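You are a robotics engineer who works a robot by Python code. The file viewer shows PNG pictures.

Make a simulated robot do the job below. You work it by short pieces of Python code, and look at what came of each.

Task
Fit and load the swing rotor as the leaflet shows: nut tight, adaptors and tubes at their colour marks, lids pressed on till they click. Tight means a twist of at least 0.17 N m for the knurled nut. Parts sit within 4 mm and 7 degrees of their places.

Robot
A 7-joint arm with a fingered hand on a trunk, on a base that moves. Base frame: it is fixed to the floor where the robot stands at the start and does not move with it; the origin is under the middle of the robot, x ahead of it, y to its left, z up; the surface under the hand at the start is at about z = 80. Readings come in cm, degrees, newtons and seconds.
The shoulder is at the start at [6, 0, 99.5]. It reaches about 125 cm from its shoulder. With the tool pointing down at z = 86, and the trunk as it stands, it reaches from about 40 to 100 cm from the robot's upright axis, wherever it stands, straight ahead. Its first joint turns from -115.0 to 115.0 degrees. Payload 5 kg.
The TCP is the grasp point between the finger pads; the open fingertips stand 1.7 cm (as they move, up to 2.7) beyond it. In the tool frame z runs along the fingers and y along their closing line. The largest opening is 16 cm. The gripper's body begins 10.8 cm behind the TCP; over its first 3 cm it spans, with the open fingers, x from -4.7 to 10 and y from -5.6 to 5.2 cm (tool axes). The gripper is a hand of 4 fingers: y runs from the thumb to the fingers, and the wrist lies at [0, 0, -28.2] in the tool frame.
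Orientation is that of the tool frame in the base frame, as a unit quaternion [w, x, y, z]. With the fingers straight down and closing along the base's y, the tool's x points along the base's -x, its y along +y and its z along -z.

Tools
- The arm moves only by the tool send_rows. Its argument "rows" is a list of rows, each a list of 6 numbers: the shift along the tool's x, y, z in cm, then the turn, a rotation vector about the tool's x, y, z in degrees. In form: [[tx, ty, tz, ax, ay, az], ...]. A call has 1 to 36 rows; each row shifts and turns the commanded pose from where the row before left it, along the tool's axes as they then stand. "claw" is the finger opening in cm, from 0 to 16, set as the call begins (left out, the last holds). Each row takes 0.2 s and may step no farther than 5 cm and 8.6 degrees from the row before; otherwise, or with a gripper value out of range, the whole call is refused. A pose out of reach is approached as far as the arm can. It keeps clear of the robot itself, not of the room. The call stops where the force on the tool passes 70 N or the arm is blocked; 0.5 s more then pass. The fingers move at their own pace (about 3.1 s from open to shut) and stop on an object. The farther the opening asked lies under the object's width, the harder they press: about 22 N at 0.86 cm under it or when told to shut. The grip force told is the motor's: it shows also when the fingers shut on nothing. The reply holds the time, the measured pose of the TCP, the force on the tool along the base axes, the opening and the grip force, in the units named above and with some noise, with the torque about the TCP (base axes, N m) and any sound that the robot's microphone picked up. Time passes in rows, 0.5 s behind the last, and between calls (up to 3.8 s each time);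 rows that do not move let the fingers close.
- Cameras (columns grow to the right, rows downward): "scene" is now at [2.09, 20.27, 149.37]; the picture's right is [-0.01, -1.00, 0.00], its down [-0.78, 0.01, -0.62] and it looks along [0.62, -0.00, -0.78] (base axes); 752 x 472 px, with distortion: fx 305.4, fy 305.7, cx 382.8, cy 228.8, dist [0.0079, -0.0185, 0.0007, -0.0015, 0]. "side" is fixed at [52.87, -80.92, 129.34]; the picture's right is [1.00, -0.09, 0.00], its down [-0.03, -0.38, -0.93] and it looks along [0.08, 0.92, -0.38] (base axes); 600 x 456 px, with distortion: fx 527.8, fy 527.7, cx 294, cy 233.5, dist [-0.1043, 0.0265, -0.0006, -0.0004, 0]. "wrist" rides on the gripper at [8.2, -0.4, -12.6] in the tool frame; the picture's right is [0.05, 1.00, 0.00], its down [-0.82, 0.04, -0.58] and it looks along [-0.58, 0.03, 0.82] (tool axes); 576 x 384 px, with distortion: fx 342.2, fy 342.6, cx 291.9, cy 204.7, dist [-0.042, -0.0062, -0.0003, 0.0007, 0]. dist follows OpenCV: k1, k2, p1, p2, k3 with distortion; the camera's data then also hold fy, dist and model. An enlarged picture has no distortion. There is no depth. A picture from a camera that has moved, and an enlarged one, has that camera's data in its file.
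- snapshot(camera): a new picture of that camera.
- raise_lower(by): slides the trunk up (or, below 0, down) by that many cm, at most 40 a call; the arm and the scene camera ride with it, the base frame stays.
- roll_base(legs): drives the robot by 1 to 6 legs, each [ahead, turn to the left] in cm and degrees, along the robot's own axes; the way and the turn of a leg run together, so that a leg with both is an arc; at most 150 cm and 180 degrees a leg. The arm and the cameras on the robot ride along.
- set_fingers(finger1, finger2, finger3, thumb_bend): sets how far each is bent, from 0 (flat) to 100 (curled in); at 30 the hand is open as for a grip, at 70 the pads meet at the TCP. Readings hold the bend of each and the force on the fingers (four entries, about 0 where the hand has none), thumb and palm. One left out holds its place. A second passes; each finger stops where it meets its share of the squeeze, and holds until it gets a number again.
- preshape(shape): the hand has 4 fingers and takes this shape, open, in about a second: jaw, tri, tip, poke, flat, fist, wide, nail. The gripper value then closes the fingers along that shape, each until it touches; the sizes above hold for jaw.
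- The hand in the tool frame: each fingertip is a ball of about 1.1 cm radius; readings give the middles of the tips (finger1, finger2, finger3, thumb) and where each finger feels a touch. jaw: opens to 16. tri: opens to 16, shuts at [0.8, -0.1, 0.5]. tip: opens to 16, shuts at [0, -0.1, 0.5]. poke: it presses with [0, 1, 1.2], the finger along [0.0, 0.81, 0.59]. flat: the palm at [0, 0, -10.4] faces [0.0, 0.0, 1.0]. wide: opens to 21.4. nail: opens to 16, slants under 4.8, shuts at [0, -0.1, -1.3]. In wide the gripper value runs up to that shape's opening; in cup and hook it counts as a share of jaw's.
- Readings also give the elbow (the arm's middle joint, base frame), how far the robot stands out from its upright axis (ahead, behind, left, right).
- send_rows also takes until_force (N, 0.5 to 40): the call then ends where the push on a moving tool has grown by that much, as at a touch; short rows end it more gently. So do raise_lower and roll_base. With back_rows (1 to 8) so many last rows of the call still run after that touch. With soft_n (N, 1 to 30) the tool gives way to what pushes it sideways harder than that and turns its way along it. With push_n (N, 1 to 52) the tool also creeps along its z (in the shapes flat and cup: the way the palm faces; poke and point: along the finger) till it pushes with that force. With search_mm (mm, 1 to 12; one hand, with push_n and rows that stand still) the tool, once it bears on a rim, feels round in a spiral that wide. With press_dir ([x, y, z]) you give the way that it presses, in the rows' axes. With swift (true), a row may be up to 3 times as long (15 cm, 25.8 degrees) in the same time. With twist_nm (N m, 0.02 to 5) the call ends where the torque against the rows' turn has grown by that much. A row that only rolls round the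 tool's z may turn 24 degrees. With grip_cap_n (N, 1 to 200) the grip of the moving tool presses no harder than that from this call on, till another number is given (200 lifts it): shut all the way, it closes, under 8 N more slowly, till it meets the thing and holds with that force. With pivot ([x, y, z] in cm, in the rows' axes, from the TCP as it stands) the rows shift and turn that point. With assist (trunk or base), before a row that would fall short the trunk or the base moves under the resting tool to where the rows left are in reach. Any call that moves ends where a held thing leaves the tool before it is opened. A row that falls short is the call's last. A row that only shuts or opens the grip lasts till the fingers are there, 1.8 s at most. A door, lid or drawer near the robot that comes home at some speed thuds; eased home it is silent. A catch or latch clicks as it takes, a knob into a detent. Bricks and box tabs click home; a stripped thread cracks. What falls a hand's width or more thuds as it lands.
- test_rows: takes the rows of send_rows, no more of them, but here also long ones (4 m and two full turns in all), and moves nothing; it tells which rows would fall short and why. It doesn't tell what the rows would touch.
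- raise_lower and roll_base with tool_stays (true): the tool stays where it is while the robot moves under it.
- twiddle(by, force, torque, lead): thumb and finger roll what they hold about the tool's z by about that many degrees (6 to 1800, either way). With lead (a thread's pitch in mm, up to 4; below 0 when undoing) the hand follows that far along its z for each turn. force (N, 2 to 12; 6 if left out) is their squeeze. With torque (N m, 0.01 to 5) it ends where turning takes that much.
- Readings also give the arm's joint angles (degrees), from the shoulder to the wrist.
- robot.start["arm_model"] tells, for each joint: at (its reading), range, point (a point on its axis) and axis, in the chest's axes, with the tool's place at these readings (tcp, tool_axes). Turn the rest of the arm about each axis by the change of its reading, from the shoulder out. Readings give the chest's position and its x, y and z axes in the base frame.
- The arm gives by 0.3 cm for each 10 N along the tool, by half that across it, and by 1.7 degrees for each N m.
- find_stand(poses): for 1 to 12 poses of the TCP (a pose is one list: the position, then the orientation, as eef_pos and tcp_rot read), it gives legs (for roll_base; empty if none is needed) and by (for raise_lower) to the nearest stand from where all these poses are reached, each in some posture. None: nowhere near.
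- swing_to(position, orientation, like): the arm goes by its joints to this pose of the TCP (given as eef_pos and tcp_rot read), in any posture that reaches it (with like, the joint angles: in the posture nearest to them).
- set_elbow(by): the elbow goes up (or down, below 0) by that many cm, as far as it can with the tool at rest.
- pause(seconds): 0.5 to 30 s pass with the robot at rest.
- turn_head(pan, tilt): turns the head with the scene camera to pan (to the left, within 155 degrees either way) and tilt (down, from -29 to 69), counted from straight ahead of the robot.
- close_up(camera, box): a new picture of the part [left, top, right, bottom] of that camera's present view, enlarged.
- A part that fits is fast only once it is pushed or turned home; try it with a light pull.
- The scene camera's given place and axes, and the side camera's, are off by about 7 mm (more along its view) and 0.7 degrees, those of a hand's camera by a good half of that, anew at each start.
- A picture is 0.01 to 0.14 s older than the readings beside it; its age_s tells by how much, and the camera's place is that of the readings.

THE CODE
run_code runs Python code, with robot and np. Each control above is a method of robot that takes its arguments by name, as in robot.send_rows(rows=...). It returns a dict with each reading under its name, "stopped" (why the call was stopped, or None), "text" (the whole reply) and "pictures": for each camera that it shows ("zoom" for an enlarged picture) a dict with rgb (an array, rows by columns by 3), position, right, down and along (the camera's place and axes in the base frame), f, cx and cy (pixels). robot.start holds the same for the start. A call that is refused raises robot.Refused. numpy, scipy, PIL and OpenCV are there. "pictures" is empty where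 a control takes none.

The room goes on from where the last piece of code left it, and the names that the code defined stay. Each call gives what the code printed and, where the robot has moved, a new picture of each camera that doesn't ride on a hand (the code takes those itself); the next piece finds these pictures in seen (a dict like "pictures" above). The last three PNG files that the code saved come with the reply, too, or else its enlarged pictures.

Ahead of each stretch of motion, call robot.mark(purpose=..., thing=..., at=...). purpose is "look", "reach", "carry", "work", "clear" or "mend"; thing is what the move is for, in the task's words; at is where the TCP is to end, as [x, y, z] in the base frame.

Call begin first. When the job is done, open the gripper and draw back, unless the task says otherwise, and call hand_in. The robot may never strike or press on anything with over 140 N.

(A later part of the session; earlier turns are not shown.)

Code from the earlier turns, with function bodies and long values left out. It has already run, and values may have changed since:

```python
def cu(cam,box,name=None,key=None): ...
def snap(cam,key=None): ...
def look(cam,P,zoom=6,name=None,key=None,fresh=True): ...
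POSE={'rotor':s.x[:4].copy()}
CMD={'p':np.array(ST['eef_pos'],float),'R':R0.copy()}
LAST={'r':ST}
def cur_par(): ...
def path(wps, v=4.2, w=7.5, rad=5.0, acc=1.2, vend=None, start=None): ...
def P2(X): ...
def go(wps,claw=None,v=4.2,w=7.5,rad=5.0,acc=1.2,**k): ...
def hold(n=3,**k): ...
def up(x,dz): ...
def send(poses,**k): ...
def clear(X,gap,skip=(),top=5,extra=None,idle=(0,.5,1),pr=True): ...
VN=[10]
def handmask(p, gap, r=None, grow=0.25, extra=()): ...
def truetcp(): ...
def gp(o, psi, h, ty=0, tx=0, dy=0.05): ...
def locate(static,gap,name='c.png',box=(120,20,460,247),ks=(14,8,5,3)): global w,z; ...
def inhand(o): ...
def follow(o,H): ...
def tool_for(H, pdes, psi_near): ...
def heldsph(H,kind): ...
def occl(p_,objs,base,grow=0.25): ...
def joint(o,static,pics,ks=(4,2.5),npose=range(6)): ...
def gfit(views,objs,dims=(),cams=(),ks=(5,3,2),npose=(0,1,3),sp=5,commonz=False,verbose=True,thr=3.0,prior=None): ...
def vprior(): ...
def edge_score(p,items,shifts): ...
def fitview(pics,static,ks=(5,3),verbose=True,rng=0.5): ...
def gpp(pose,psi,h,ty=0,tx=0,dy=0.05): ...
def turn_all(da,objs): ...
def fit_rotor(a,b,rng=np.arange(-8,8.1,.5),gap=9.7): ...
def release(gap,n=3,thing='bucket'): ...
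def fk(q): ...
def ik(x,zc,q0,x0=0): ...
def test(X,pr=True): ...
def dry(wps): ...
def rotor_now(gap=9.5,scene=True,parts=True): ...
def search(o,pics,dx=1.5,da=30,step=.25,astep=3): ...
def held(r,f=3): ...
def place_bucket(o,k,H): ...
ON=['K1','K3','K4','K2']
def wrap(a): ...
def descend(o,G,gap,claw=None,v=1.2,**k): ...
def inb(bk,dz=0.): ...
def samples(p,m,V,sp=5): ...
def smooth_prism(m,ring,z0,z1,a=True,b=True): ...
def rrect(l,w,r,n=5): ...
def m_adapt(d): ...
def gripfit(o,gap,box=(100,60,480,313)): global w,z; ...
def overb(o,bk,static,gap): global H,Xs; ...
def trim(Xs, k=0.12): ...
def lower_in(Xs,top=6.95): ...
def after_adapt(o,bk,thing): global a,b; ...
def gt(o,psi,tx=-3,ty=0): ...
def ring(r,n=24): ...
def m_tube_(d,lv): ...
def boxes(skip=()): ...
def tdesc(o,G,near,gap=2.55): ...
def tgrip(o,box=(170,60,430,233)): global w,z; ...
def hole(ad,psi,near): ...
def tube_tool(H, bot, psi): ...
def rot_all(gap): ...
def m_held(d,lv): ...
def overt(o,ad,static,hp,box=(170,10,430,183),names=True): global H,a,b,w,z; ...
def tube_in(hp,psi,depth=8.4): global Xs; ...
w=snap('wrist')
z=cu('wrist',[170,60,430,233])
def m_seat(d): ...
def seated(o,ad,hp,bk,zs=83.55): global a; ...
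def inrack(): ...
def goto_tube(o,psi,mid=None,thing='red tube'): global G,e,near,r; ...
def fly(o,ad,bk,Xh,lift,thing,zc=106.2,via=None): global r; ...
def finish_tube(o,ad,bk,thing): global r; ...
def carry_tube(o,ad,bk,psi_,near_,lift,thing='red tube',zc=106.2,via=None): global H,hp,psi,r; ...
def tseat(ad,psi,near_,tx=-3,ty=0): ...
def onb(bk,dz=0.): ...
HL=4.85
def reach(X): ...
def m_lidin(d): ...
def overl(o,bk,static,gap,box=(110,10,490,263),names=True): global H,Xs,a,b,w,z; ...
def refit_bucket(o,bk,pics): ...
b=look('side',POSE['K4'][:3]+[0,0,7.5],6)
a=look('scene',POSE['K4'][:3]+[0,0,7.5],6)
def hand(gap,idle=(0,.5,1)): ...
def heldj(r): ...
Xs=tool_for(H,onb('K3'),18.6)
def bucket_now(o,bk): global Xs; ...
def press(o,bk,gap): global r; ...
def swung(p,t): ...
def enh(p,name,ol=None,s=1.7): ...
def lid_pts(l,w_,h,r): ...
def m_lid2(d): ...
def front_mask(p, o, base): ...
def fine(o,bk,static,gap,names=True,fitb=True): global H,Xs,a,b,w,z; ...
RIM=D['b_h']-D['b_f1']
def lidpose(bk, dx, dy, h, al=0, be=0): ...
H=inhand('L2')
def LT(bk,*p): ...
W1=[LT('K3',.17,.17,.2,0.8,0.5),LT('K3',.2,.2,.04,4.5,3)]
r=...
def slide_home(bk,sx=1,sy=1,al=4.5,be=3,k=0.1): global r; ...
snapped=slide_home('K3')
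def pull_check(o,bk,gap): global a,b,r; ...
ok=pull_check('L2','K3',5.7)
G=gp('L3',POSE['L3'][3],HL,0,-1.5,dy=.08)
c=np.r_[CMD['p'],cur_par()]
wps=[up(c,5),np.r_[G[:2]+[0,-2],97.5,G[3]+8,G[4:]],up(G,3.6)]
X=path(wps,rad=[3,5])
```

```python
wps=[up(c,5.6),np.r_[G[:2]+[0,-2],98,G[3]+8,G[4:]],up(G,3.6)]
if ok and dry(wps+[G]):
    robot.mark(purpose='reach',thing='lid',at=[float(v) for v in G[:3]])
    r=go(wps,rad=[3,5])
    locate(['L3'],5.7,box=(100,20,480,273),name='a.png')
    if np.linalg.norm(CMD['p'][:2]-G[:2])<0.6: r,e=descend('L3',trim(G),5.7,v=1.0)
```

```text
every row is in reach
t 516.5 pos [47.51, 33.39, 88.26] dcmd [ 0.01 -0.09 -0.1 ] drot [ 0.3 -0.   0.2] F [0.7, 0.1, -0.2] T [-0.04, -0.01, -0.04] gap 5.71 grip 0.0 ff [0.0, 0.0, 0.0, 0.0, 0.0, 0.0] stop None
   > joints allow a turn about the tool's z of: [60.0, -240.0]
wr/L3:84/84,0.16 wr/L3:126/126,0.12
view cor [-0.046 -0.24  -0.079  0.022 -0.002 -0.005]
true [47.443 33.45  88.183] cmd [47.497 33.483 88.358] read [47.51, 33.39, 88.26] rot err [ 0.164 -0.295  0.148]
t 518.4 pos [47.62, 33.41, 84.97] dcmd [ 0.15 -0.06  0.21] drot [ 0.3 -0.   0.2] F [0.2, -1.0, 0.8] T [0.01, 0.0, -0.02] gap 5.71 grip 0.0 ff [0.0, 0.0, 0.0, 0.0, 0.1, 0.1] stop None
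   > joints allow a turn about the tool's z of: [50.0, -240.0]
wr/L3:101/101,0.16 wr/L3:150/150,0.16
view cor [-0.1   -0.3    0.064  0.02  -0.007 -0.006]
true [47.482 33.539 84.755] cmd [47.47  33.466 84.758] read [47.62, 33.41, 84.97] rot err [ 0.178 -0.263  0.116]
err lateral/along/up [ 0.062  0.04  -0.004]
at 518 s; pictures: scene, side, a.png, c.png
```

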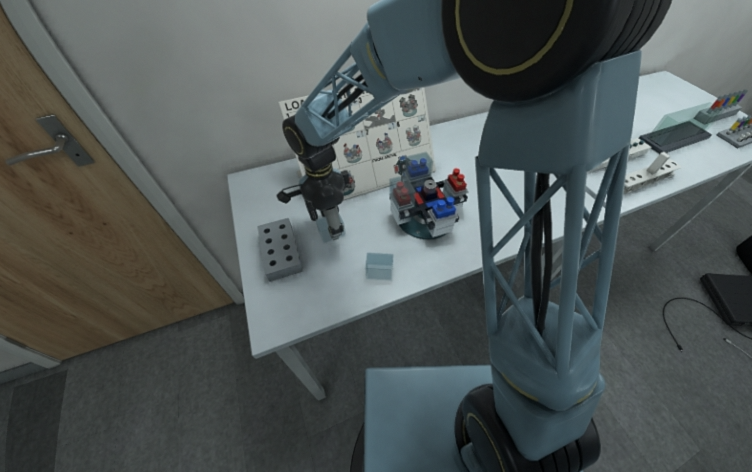

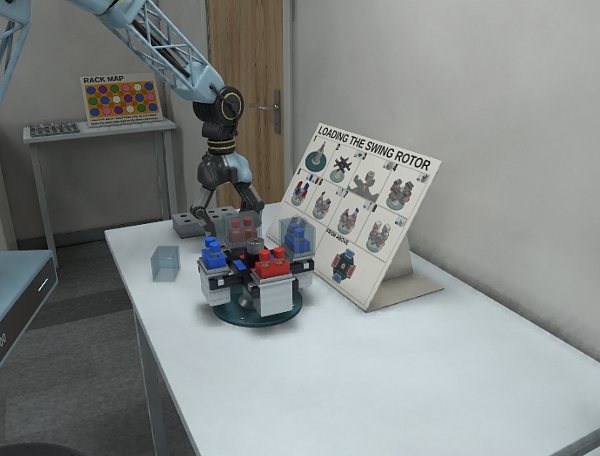

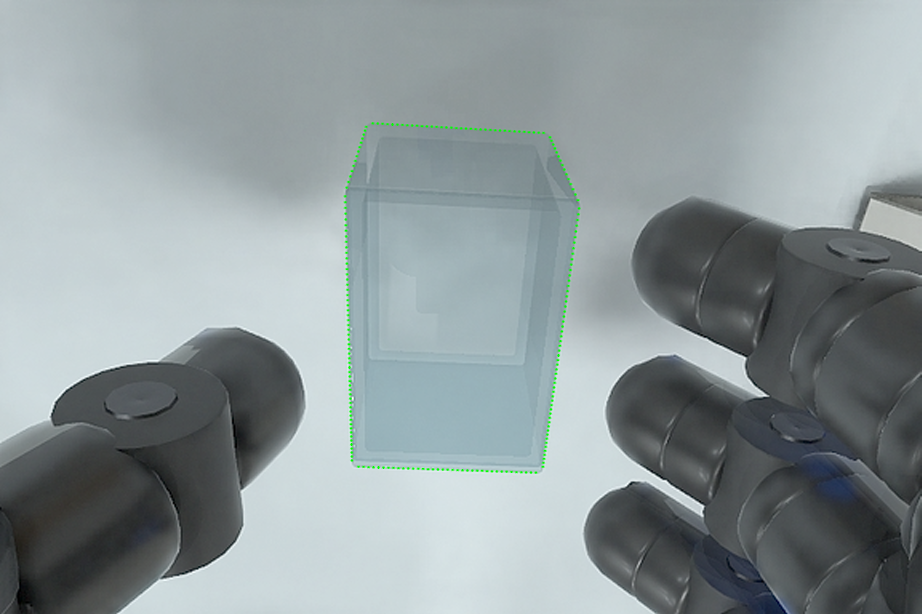

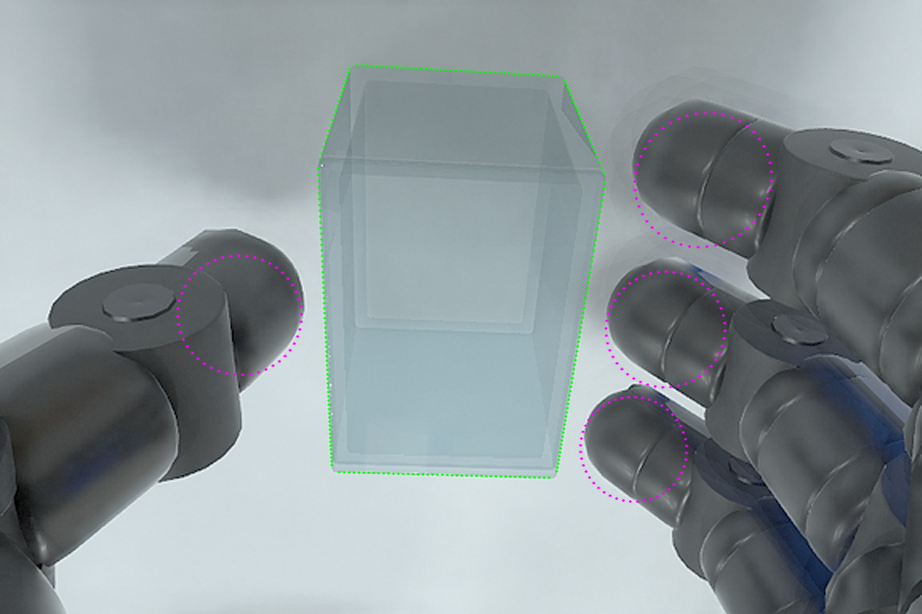

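```python
def lid_grip(o):
    global w,z,H,r
    r=hold(2,claw=3.7,grip_cap_n=9)
    if not heldj(r): return False
    w=snap('wrist'); z=cu('wrist',[130,45,450,258]); z['vid']=w['vid']='v%d'%VN[0]
    gfit([(z,[o])],[o],ks=(6,4,2.5),npose=(0,1,3),thr=1.5); CMD['p']=truetcp()[0]; H=inhand(o); print('in hand',H[0]); return True
def lid_carry(o,bk,psi_,sx,sy,lift=16,mid=None):
    global r,Xs
    pics=rotor_now(4.6); gfit([(p_,[bk]) for p_ in pics],[bk],ks=(3,2.5),npose=(0,1,3))
    Xs=tool_for(H,onb(bk),psi_); CMD['p']=np.array(LAST['r']['eef_pos'],float); c=np.r_[CMD['p'],cur_par()]
    wps=[up(c,lift)]+([mid] if mid is not None else [])+[up(Xs,10),up(Xs,3.1)]; RAD=[6]+([6] if mid is not None else [])+[3]
    X=path(wps,rad=RAD,acc=.8); Xt=tool_for(H,lidpose(bk,.2*sx,.2*sy,.04,4.5*sy,3*sx),psi_)
    print(np.round(X[-7:,:3]-Xs[:3],2).tolist()); ok=test(np.r_[X,[Xt,Xs]]); c1=clear(X[2:-4],4.6,skip=[o],extra=heldsph(H,'lid')); c2=clear(np.array([Xs,Xt]),4.6,skip=[o]); c3=clear(Xs,5.7,skip=[o])
    if not(ok and c1[0][0]>1.5 and c2[0][0]>.4): print('NOT MOVED'); return False
    robot.mark(purpose='carry',thing='lid',at=[float(v) for v in Xs[:3]])
    r=go(wps,rad=RAD,acc=.8)
    if not heldj(r): return False
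    fine(o,bk,['rotor','nut'],4.6); return True
ok=np.abs(e[:2]).max()<0.2 and lid_grip('L3') and lid_carry('L3','K2',-71.4,-1,-1,lift=17,mid=np.r_[44,16,103.5,-69,-1.5,0])
```

```text
t 520.0 pos [47.62, 33.42, 84.98] dcmd [ 0.14 -0.12  0.23] drot [ 0.3 -0.   0.2] F [0.4, 0.6, 0.7] T [-0.02, 0.0, -0.05] gap 4.25 grip 8.5 ff [2.4, 2.1, 2.8, 0.0, 7.5, 0.0] stop None
   > mean force: [-0.02, 0.21, 0.16]
   > touch: [[3.05, 2.36, 0.71], [0.08, 2.3, 0.62], [-3.06, 2.24, 0.62], [0.05, -2.24, 0.41]]
   > joints allow a turn about the tool's z of: [50.0, -240.0]
wr/L3:157/159,0.26
L3 [ 47.534  33.498  79.906 -67.051   0.      0.   ]
in hand [-0.065 -0.09   4.849]
si/rotor:656/982,0.50 sc/rotor:803/1286,0.46
rotor [53.411  6.66  86.746 18.585 -0.028  0.032]
si/K2:276/319,0.24 sc/K2:318/404,0.37
K2 [ 45.903   3.965  82.941 -71.378   0.005  -0.106]
[[-0.8, 5.18, 9.66], [-0.31, 2.02, 9.77], [-0.02, 0.14, 8.16], [0.0, 0.0, 6.07], [0.0, 0.0, 4.53], [0.0, 0.0, 3.54], [0.0, 0.0, 3.1]]
every row is in reach
[(3.4, 'B1', 'held', 11), (3.43, 'B4', 'held', 11), (3.73, 'L2', 'held', 7), (4.31, 'table', 'held', 0), (4.91, 'R2', 'held', 7)]
[(0.95, 'B4', 'ftip', 1), (1.11, 'B1', 'ftip', 1), (1.55, 'L2', 'f2', 0), (1.56, 'nut', 'ftip', 0), (1.57, 'AB2', 'ftip', 0)]
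[(1.16, 'nut', 'ftip', 0), (1.56, 'L2', 'ftip', 0), (1.96, 'AB2', 'ftip', 0), (2.03, 'B1', 'ftip', 0), (2.05, 'B4', 'ftip', 0)]
t 524.0 pos [45.68, 3.98, 97.26] dcmd [-0.17 -0.03 -0.13] drot [-0.1  0.3  0.4] F [-0.4, 0.5, -0.2] T [-0.01, 0.01, -0.02] gap 4.25 grip 8.9 ff [2.5, 2.1, 2.6, 0.1, 7.2, 0.0] stop None
   > touch: [[3.0, 2.43, 0.54], [0.01, 2.26, 0.57], [-3.07, 2.22, 0.54], [0.0, -2.21, 0.42]]
   > joints allow a turn about the tool's z of: [180.0, -150.0]
view cor [-0.232 -0.201 -0.072  0.019 -0.025  0.004]
wr/L3:166/166,0.67 sc/L3:124/132,0.36 si/L3:191/200,0.22
L3 [ 45.759   3.89   92.335 -70.919   0.392   0.745]
wr/K2:340/484,0.46 sc/K2:385/520,0.35 si/K2:167/255,0.53
K2 [ 45.908   3.97   82.941 -71.435   0.005  -0.106]
pred [ 45.792   3.917  92.397 -71.378   0.     -0.   ]
off along/across/up [ 0.028 -0.167  2.897] yaw 0.5163482845490819 tilt [0.392 0.745]
at 524 s; pictures: scene, side, c.png, b.png, a.png
```

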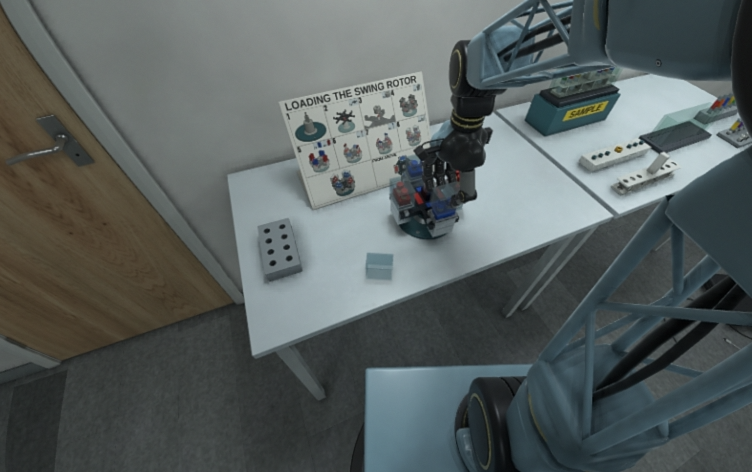

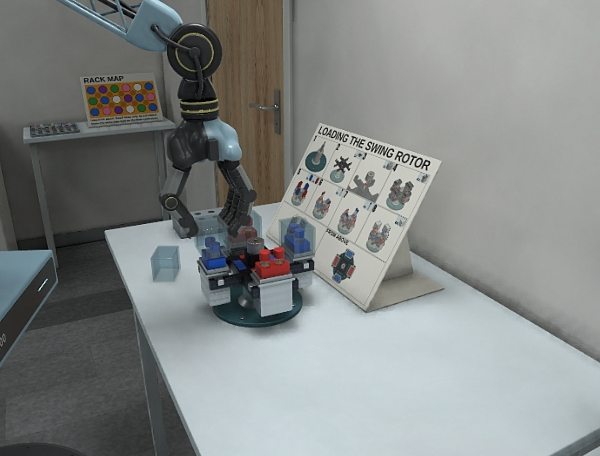

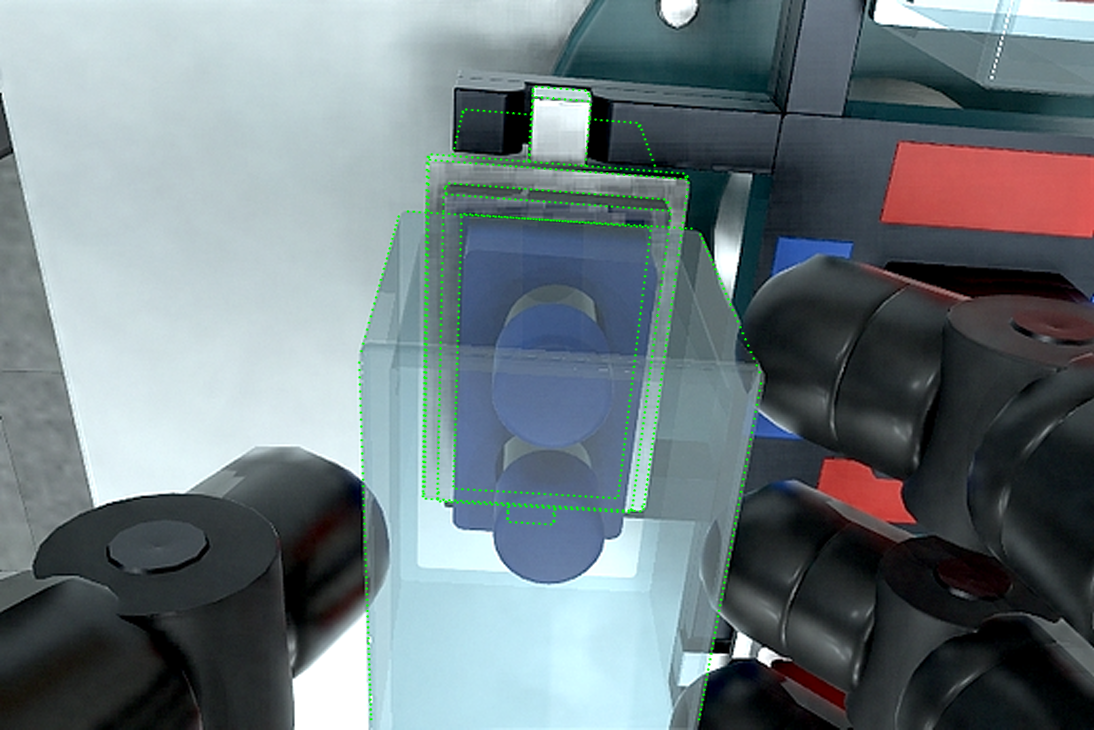

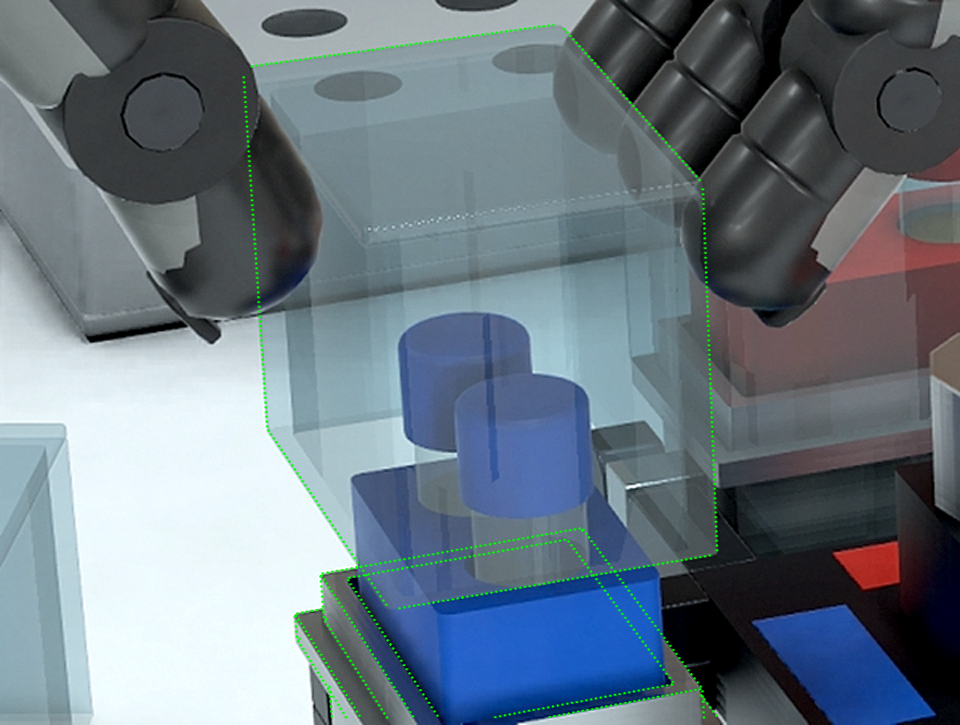

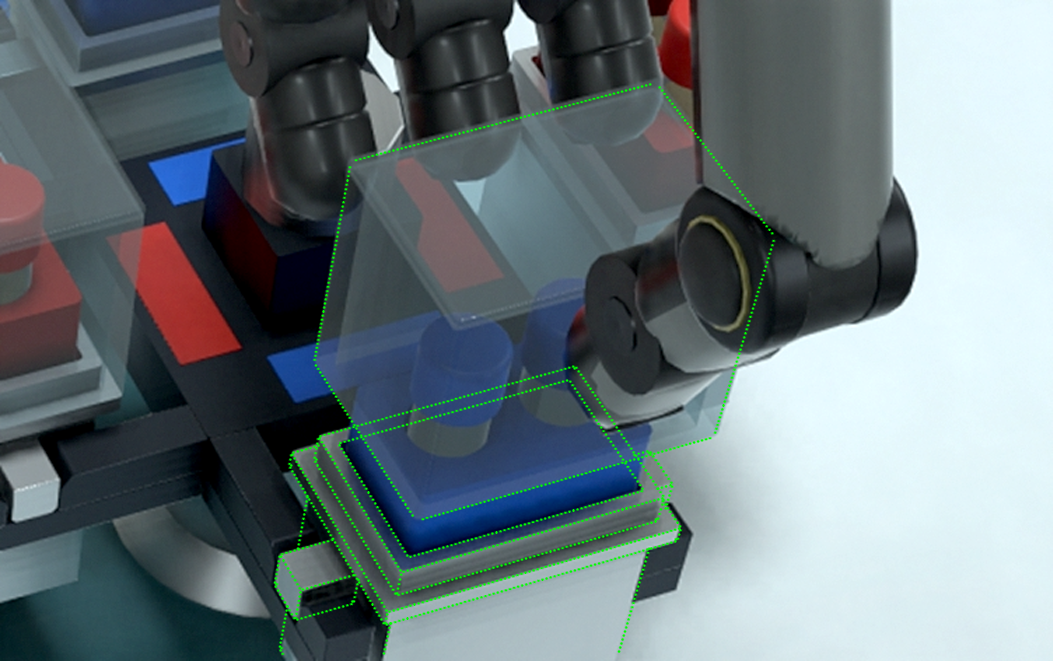

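```python
def corner(o,bk,sx,sy):
    global r
    W1=[LT(bk,.15*sx,.17*sy,.8,3.5*sy,2.4*sx),LT(bk,.17*sx,.18*sy,.05,4.5*sy,3*sx)]
    if not dry(W1): return False
    r=go(W1,v=.45,w=1.8,acc=.25,rad=.3,until_force=3)
    fine(o,bk,['rotor','nut'],4.6); return r['stopped'] is None
if ok: ok=corner('L3','K2',-1,-1)
```

```text
every row is in reach
t 525.9 pos [45.38, 4.28, 94.92] dcmd [ 0.23 -0.03 -0.16] drot [ 0.2 -0.   0.3] F [0.2, 0.2, -1.2] T [-0.01, 0.0, 0.01] gap 4.25 grip 9.7 ff [2.5, 2.0, 3.5, 0.0, 8.1, 0.0] stop None
   > touch: [[3.04, 2.4, 0.64], [-0.04, 2.26, 0.62], [-2.95, 2.23, 0.53], [0.01, -2.17, 0.41]]
   > joints allow a turn about the tool's z of: [180.0, -160.0]
view cor [-0.174 -0.137  0.012  0.01  -0.018 -0.002]
wr/L3:162/163,0.41 sc/L3:86/103,0.66 si/L3:195/202,0.31
L3 [ 45.824   4.072  90.204 -71.734  -1.457  -5.976]
wr/K2:392/529,0.44 sc/K2:325/479,0.35 si/K2:363/514,0.41
K2 [ 45.912   3.959  82.941 -71.461   0.005  -0.106]
pred [ 45.789   4.097  90.199 -71.435  -1.411  -5.221]
off along/across/up [-0.135 -0.048  0.766] yaw -0.27295923441729997 tilt [-1.457 -5.976]
at 526 s; pictures: scene, side, c.png, b.png, a.png
```

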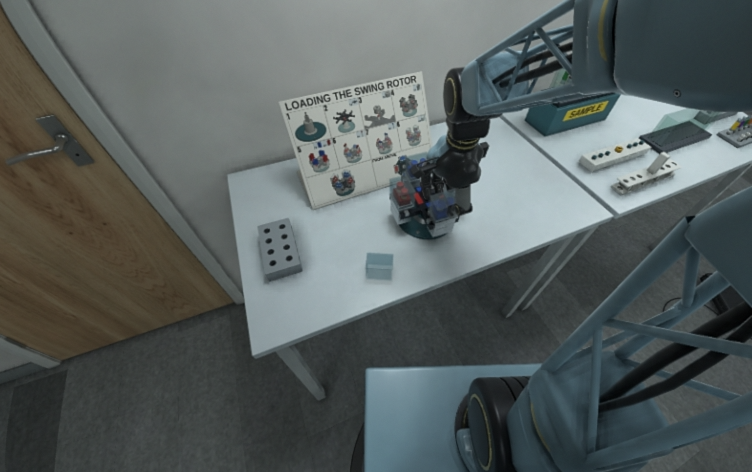

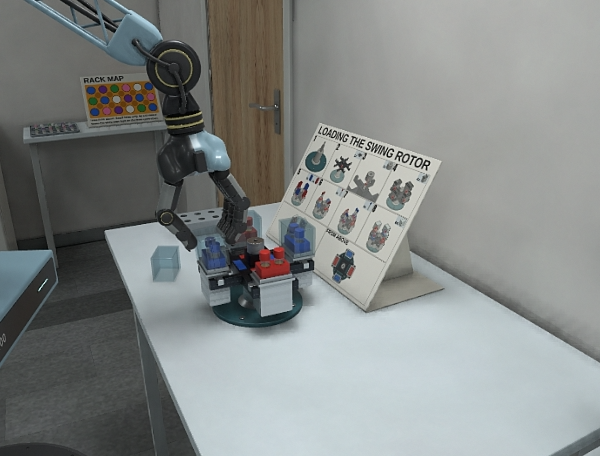

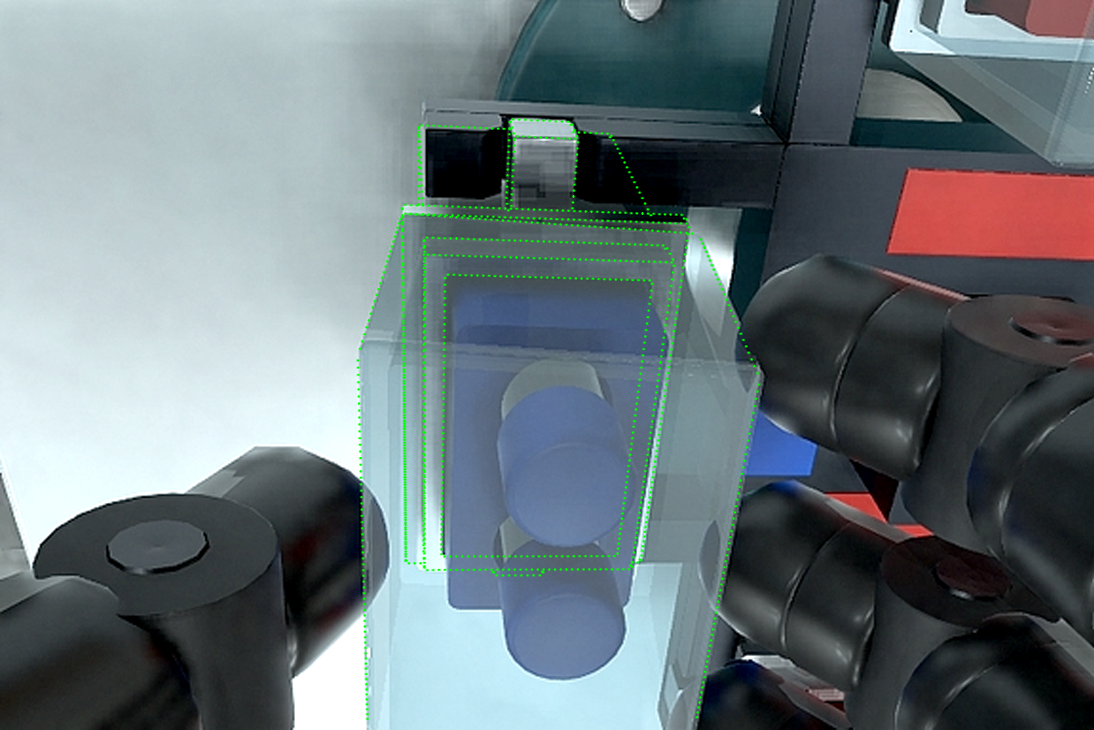

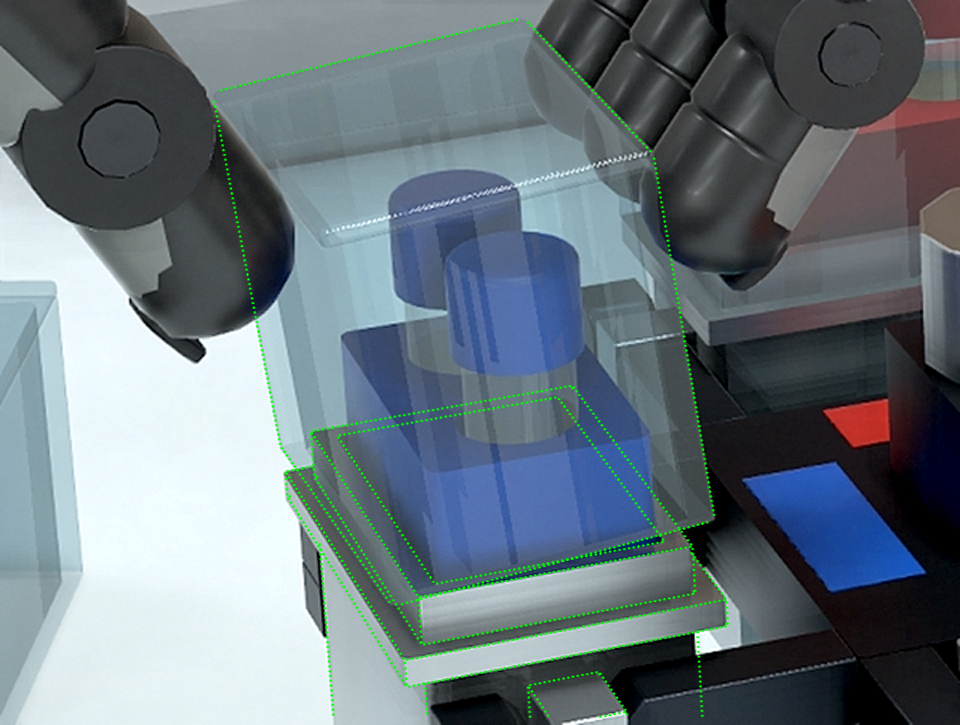

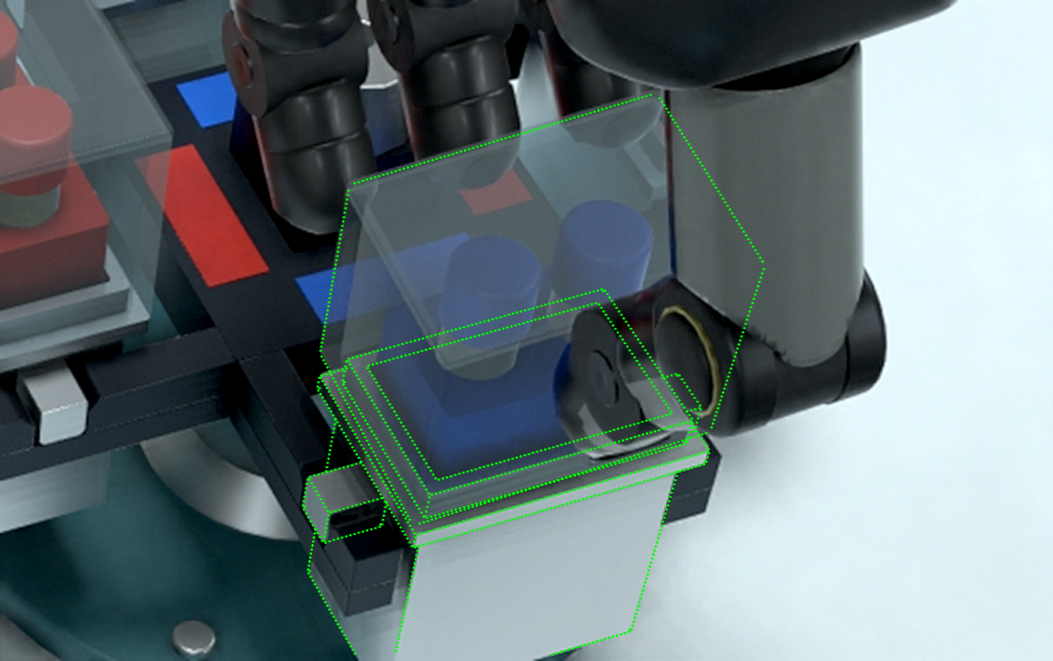

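```python
snapped=slide_home('K2',-1,-1,k=0.08); print(snapped)
fine('L3','K2',['rotor','nut'],4.6)
```

```text
t 528.1 pos [45.9, 4.11, 94.37] dcmd [0.03 0.07 0.27] drot [-0.  -0.2  0.3] F [0.0, 0.9, 4.7] T [0.05, -0.04, -0.01] gap 4.26 grip 8.6 ff [3.0, 2.1, 3.5, 0.0, 8.3, 0.0] stop None
   > touch: [[3.06, 2.44, 0.59], [0.01, 2.32, 0.54], [-3.0, 2.14, 0.47], [-0.03, -2.22, 0.31]]
   > joints allow a turn about the tool's z of: [180.0, -150.0]
   > heard: snap
True
view cor [-0.224 -0.064 -0.119  0.008 -0.033  0.028]
wr/L3:161/166,0.26 sc/L3:94/120,0.74 si/L3:185/196,0.16
L3 [ 45.885   3.992  89.455 -71.758   0.957   0.101]
wr/K2:297/476,0.30 sc/K2:363/500,0.49 si/K2:321/560,0.99
K2 [ 45.918   3.958  82.941 -71.4     0.005  -0.106]
pred [ 45.9     3.934  89.413 -71.461   0.     -0.   ]
off along/across/up [-0.043 -0.02   0.017] yaw -0.35740408971096826 tilt [0.957 0.101]
at 528 s; pictures: scene, side, c.png, b.png, a.png
```

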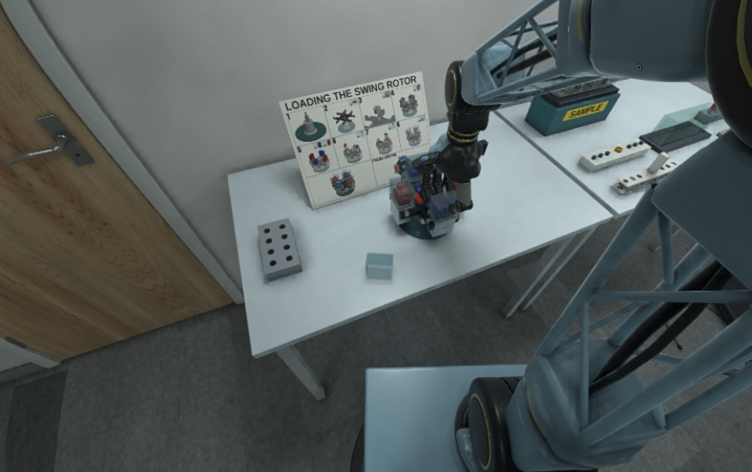

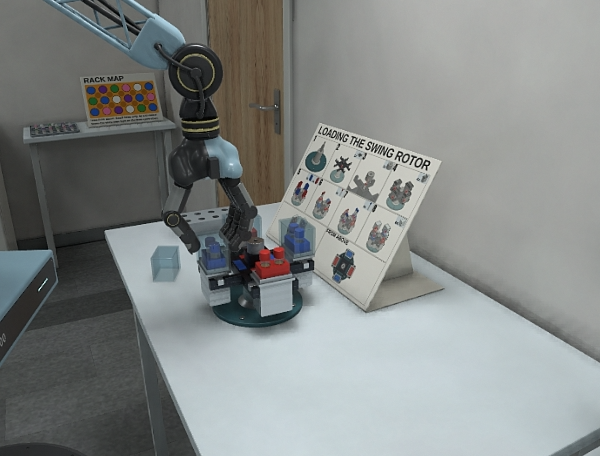

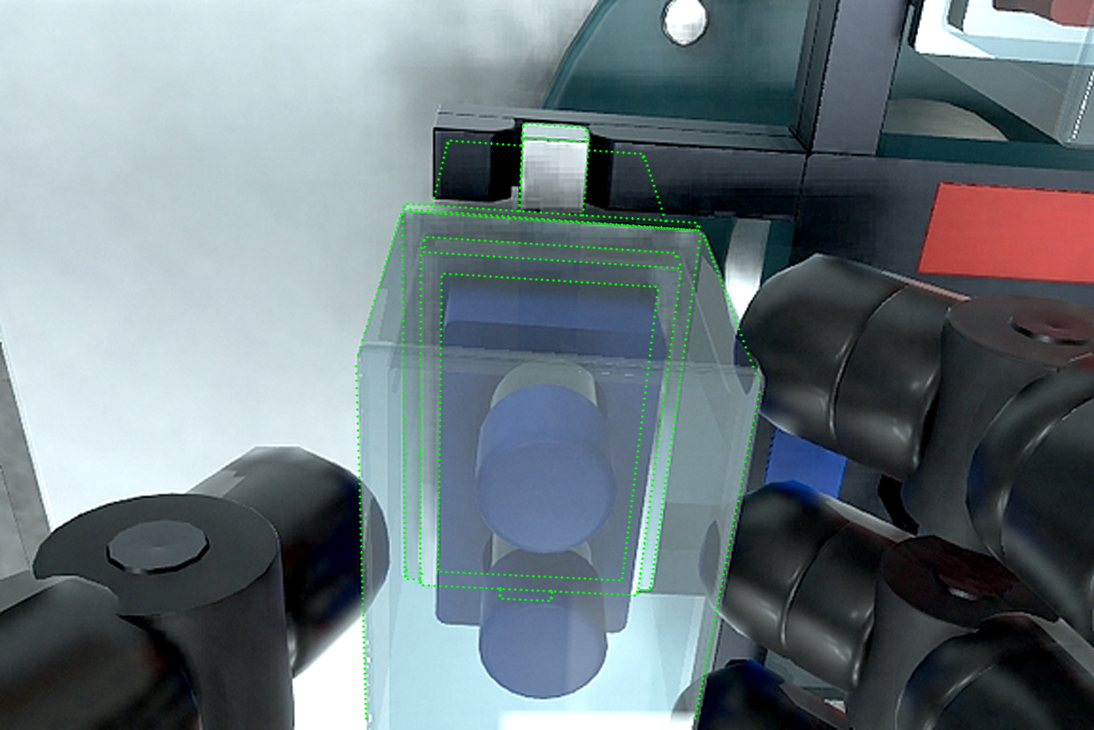

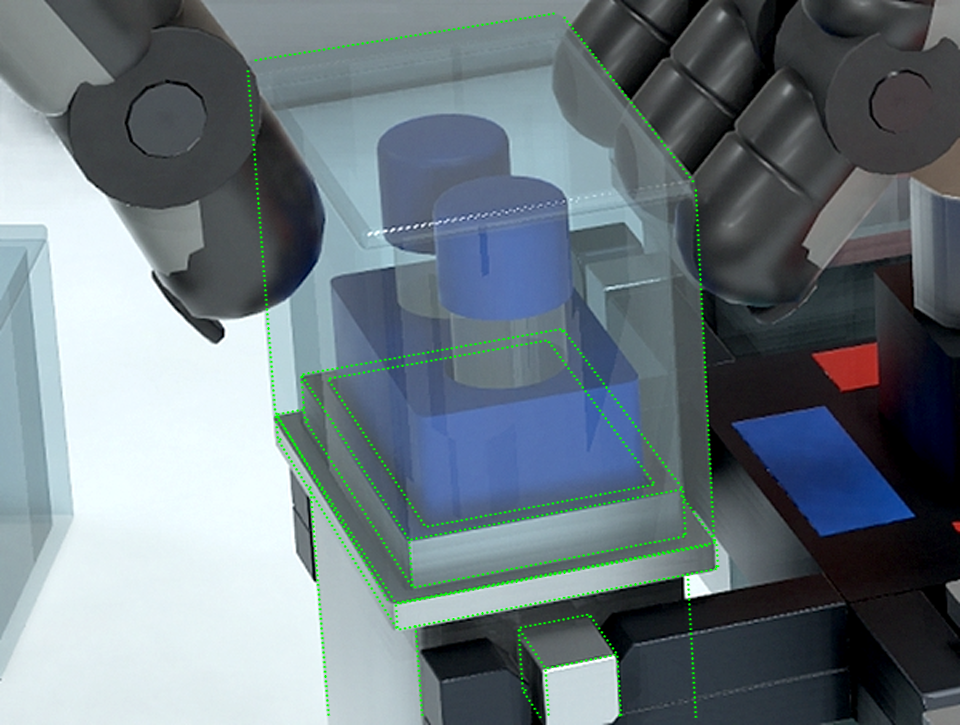

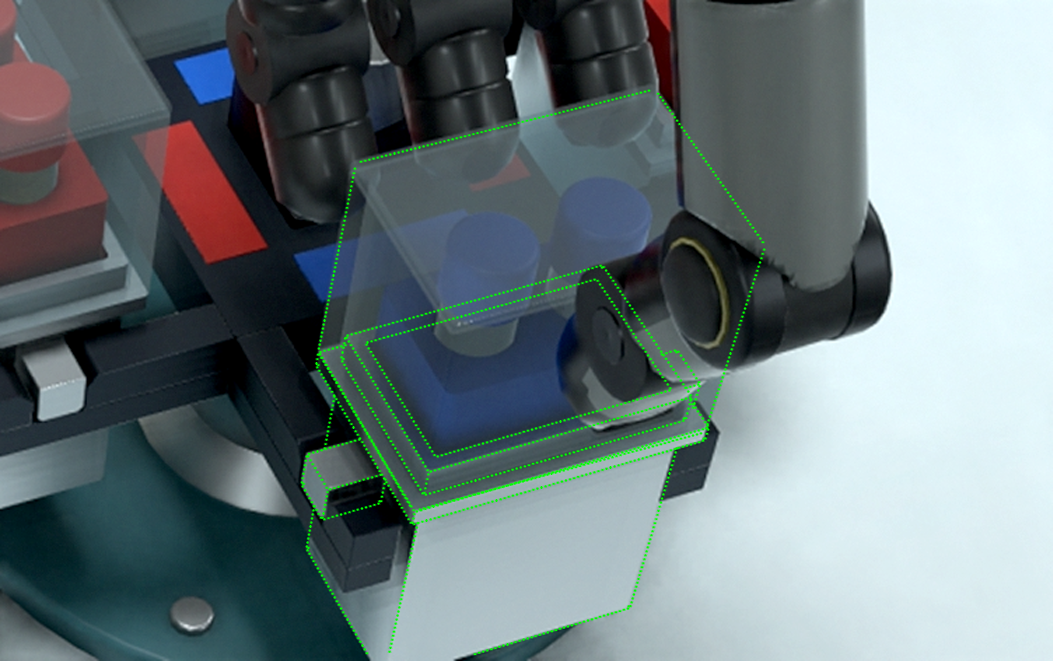

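```python
def pull_check(o,bk,gap):
    global r,a,b
    c=np.r_[CMD['p'],cur_par()]; pre=max(0,LAST['r']['ft_force'][2]-1.5)*0.06; c0=up(c,pre)
    robot.mark(purpose='work',thing='lid',at=[float(v) for v in up(c0,0.3)[:3]])
    r=send(P2(np.array([up(c,.15+pre/2),up(c0,.3),up(c0,.3),up(c0,.3)])))
    F=r.get('mean force',r['ft_force'])[2]
    if F>-1.6: print('pull only',F); return False
    r=go([up(c0,-0.1)],v=.2,acc=.3,until_force=5)
    r=release(gap,n=2,thing='lid')
    rotor_now(gap); POSE[o]=onb(bk); ON.append(o)
    b=look('side',POSE[bk][:3]+[0,0,7.5],6); a=look('scene',POSE[bk][:3]+[0,0,7.5],6)
    for p_ in(a,b): handmask(p_,gap)
    gfit([(b,[o,bk]),(a,[o,bk])],[o,bk],ks=(4,3,2),npose=(0,1,2,3))
    enh(b,'b.png',[o,bk],1.6); enh(a,'a.png',[o,bk],1.3); return True
ok=pull_check('L3','K2',5.7)
G=gp('L1',POSE['L1'][3]-180,HL,0,-1.5,dy=.08); print(G); clear(G,5.8,skip=['L1'])
c=np.r_[CMD['p'],cur_par()]
wps=[up(c,5.6),np.r_[G[:2]+[0.5,-0.5],98.5,G[3]+3,G[4:]],up(G,3.6)]
X=path(wps,rad=[3,5]); print(len(X)); ok2=test(np.r_[X,[G]]); c1=clear(X[2:],5.8)
```

```text
t 529.0 pos [45.81, 4.07, 94.59] dcmd [-0.03  0.   -0.23] drot [ 0.1 -0.   0.3] F [-0.3, 0.7, -2.9] T [0.03, 0.03, 0.0] gap 4.23 grip 9.2 ff [2.8, 1.8, 2.9, 0.0, 7.6, 0.1] stop None
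   > mean force: [-0.14, 0.42, -2.48]
   > touch: [[3.13, 2.38, 0.64], [0.01, 2.34, 0.62], [-3.0, 2.18, 0.63], [-0.03, -2.19, 0.4]]
   > joints allow a turn about the tool's z of: [180.0, -150.0]
t 530.0 pos [45.89, 4.04, 94.49] dcmd [ 0.05 -0.03  0.07] drot [ 0.1 -0.   0.3] F [-0.6, -0.1, 2.9] T [0.02, 0.03, -0.01] gap 4.23 grip 8.9 ff [2.8, 1.9, 2.9, 0.1, 8.3, 0.0] stop None
   > touch: [[3.07, 2.44, 0.6], [-0.05, 2.27, 0.59], [-2.95, 2.29, 0.53], [0.02, -2.2, 0.35]]
   > joints allow a turn about the tool's z of: [180.0, -150.0]
t 531.6 pos [45.87, 4.15, 94.21] dcmd [ 0.03  0.08 -0.21] drot [-0.1 -0.1  0.3] F [0.4, -0.2, -0.2] T [0.02, 0.02, 0.01] gap 5.64 grip 0.1 ff [0.0, 0.0, 0.1, 0.0, 0.0, 0.0] stop None
   > mean force: [-0.23, -0.18, 1.24]
   > joints allow a turn about the tool's z of: [180.0, -150.0]
si/rotor:616/973,0.50 sc/rotor:436/796,0.58
rotor [53.413  6.648 86.746 18.673 -0.028  0.032]
si/L3:108/126,0.17 si/K2:326/466,0.26 sc/L3:52/54,1.29 sc/K2:225/318,0.73
L3 [ 45.855   3.93   89.438 -71.231   0.      0.   ]
K2 [ 45.879   3.92   82.937 -71.322   0.005  -0.106]
[ 34.851  20.287  84.758 -95.081  -1.5     0.   ]
[(2.78, 'table', 'tnail', 0), (5.09, 'rotor', 'f2', 0), (5.35, 'L2', 'f2', 0), (5.5, 'K3', 'f2', 0), (6.45, 'AR1', 'f2', 0)]
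12
every row is in reach
[(1.86, 'L1', 'ttip', 9), (2.98, 'L3', 'fnail', 1), (3.21, 'L2', 'fnail', 1), (3.95, 'B4', 'fnail', 1), (4.35, 'B1', 'ftip', 0)]
at 532 s; pictures: scene, side, b.png, a.png
```

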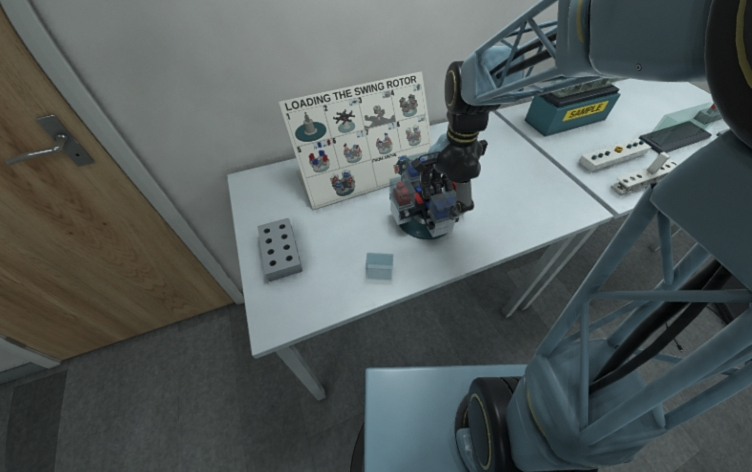

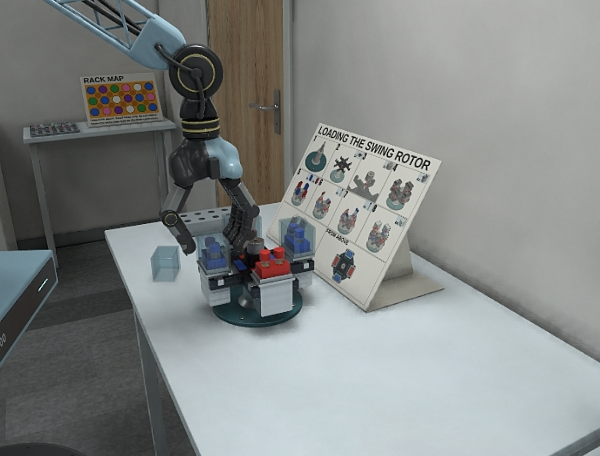

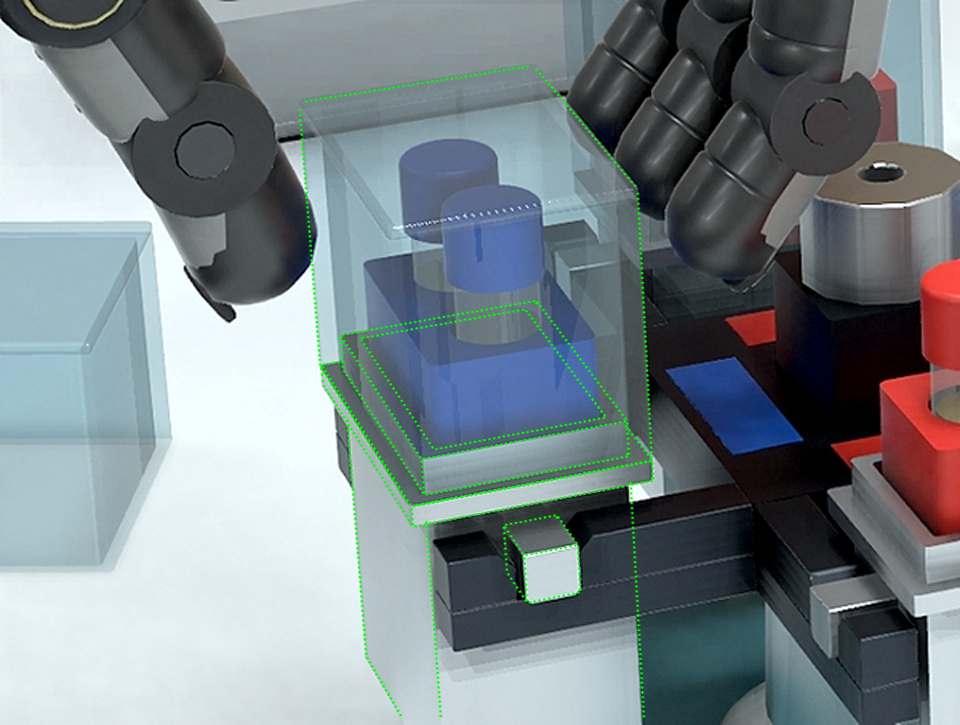

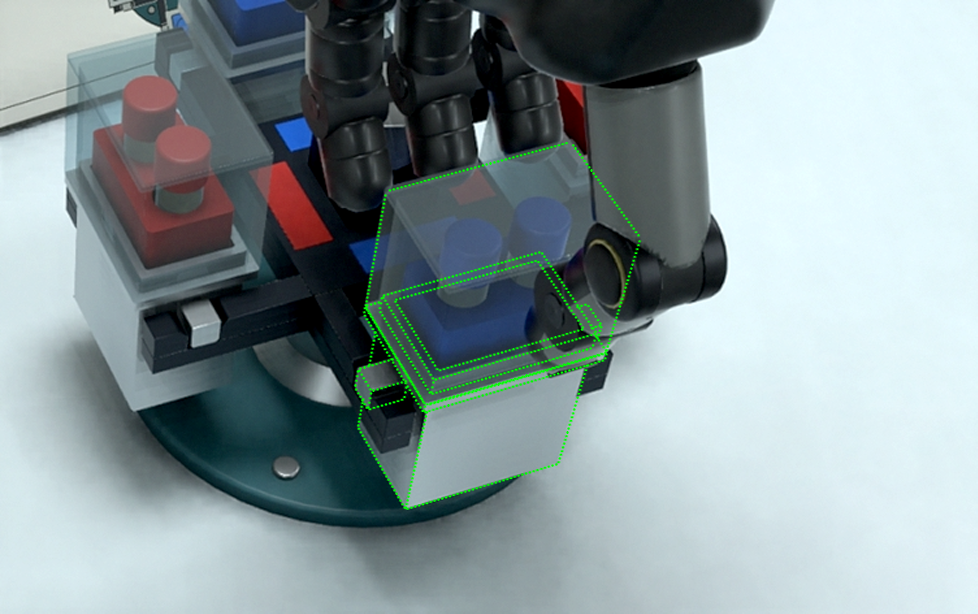

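```python
if ok and ok2:
    robot.mark(purpose='reach',thing='lid',at=[float(v) for v in G[:3]])
    r=go(wps,rad=[3,5])
    locate(['L1'],5.7,box=(100,20,480,273),name='a.png')
    if r['stopped'] is None and np.linalg.norm(CMD['p'][:2]-G[:2])<0.6: r,e=descend('L1',trim(G),5.7,v=1.0)
```

```text
t 534.5 pos [34.95, 20.33, 88.25] dcmd [ 0.1   0.04 -0.11] drot [-0.  -0.2 -0. ] F [-0.2, 0.3, 0.1] T [0.02, 0.0, -0.02] gap 5.68 grip 0.0 ff [0.0, 0.1, 0.0, 0.0, 0.0, 0.0] stop None
   > joints allow a turn about the tool's z of: [130.0, -200.0]
wr/L1:84/84,0.11 wr/L1:127/127,0.10
view cor [-0.281 -0.079  0.093  0.003 -0.023 -0.006]
true [34.813 20.286 88.111] cmd [34.851 20.287 88.358] read [34.95, 20.33, 88.25] rot err [ 0.11  -0.163 -0.159]
t 536.3 pos [34.9, 20.31, 84.84] dcmd [0.07 0.02 0.08] drot [-0.1 -0.1 -0. ] F [-0.4, 0.3, 0.1] T [-0.02, 0.0, 0.01] gap 5.68 grip 0.1 ff [0.1, 0.0, 0.0, 0.1, 0.0, 0.0] stop None
   > joints allow a turn about the tool's z of: [130.0, -210.0]
wr/L1:101/101,0.12 wr/L1:150/150,0.11
view cor [-0.273 -0.092  0.151  0.003 -0.02  -0.007]
true [34.762 20.273 84.73 ] cmd [34.832 20.287 84.758] read [34.9, 20.31, 84.84] rot err [ 0.093 -0.169 -0.115]
err lateral/along/up [-0.019 -0.069 -0.028]
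at 536 s; pictures: scene, side, a.png, c.png
```

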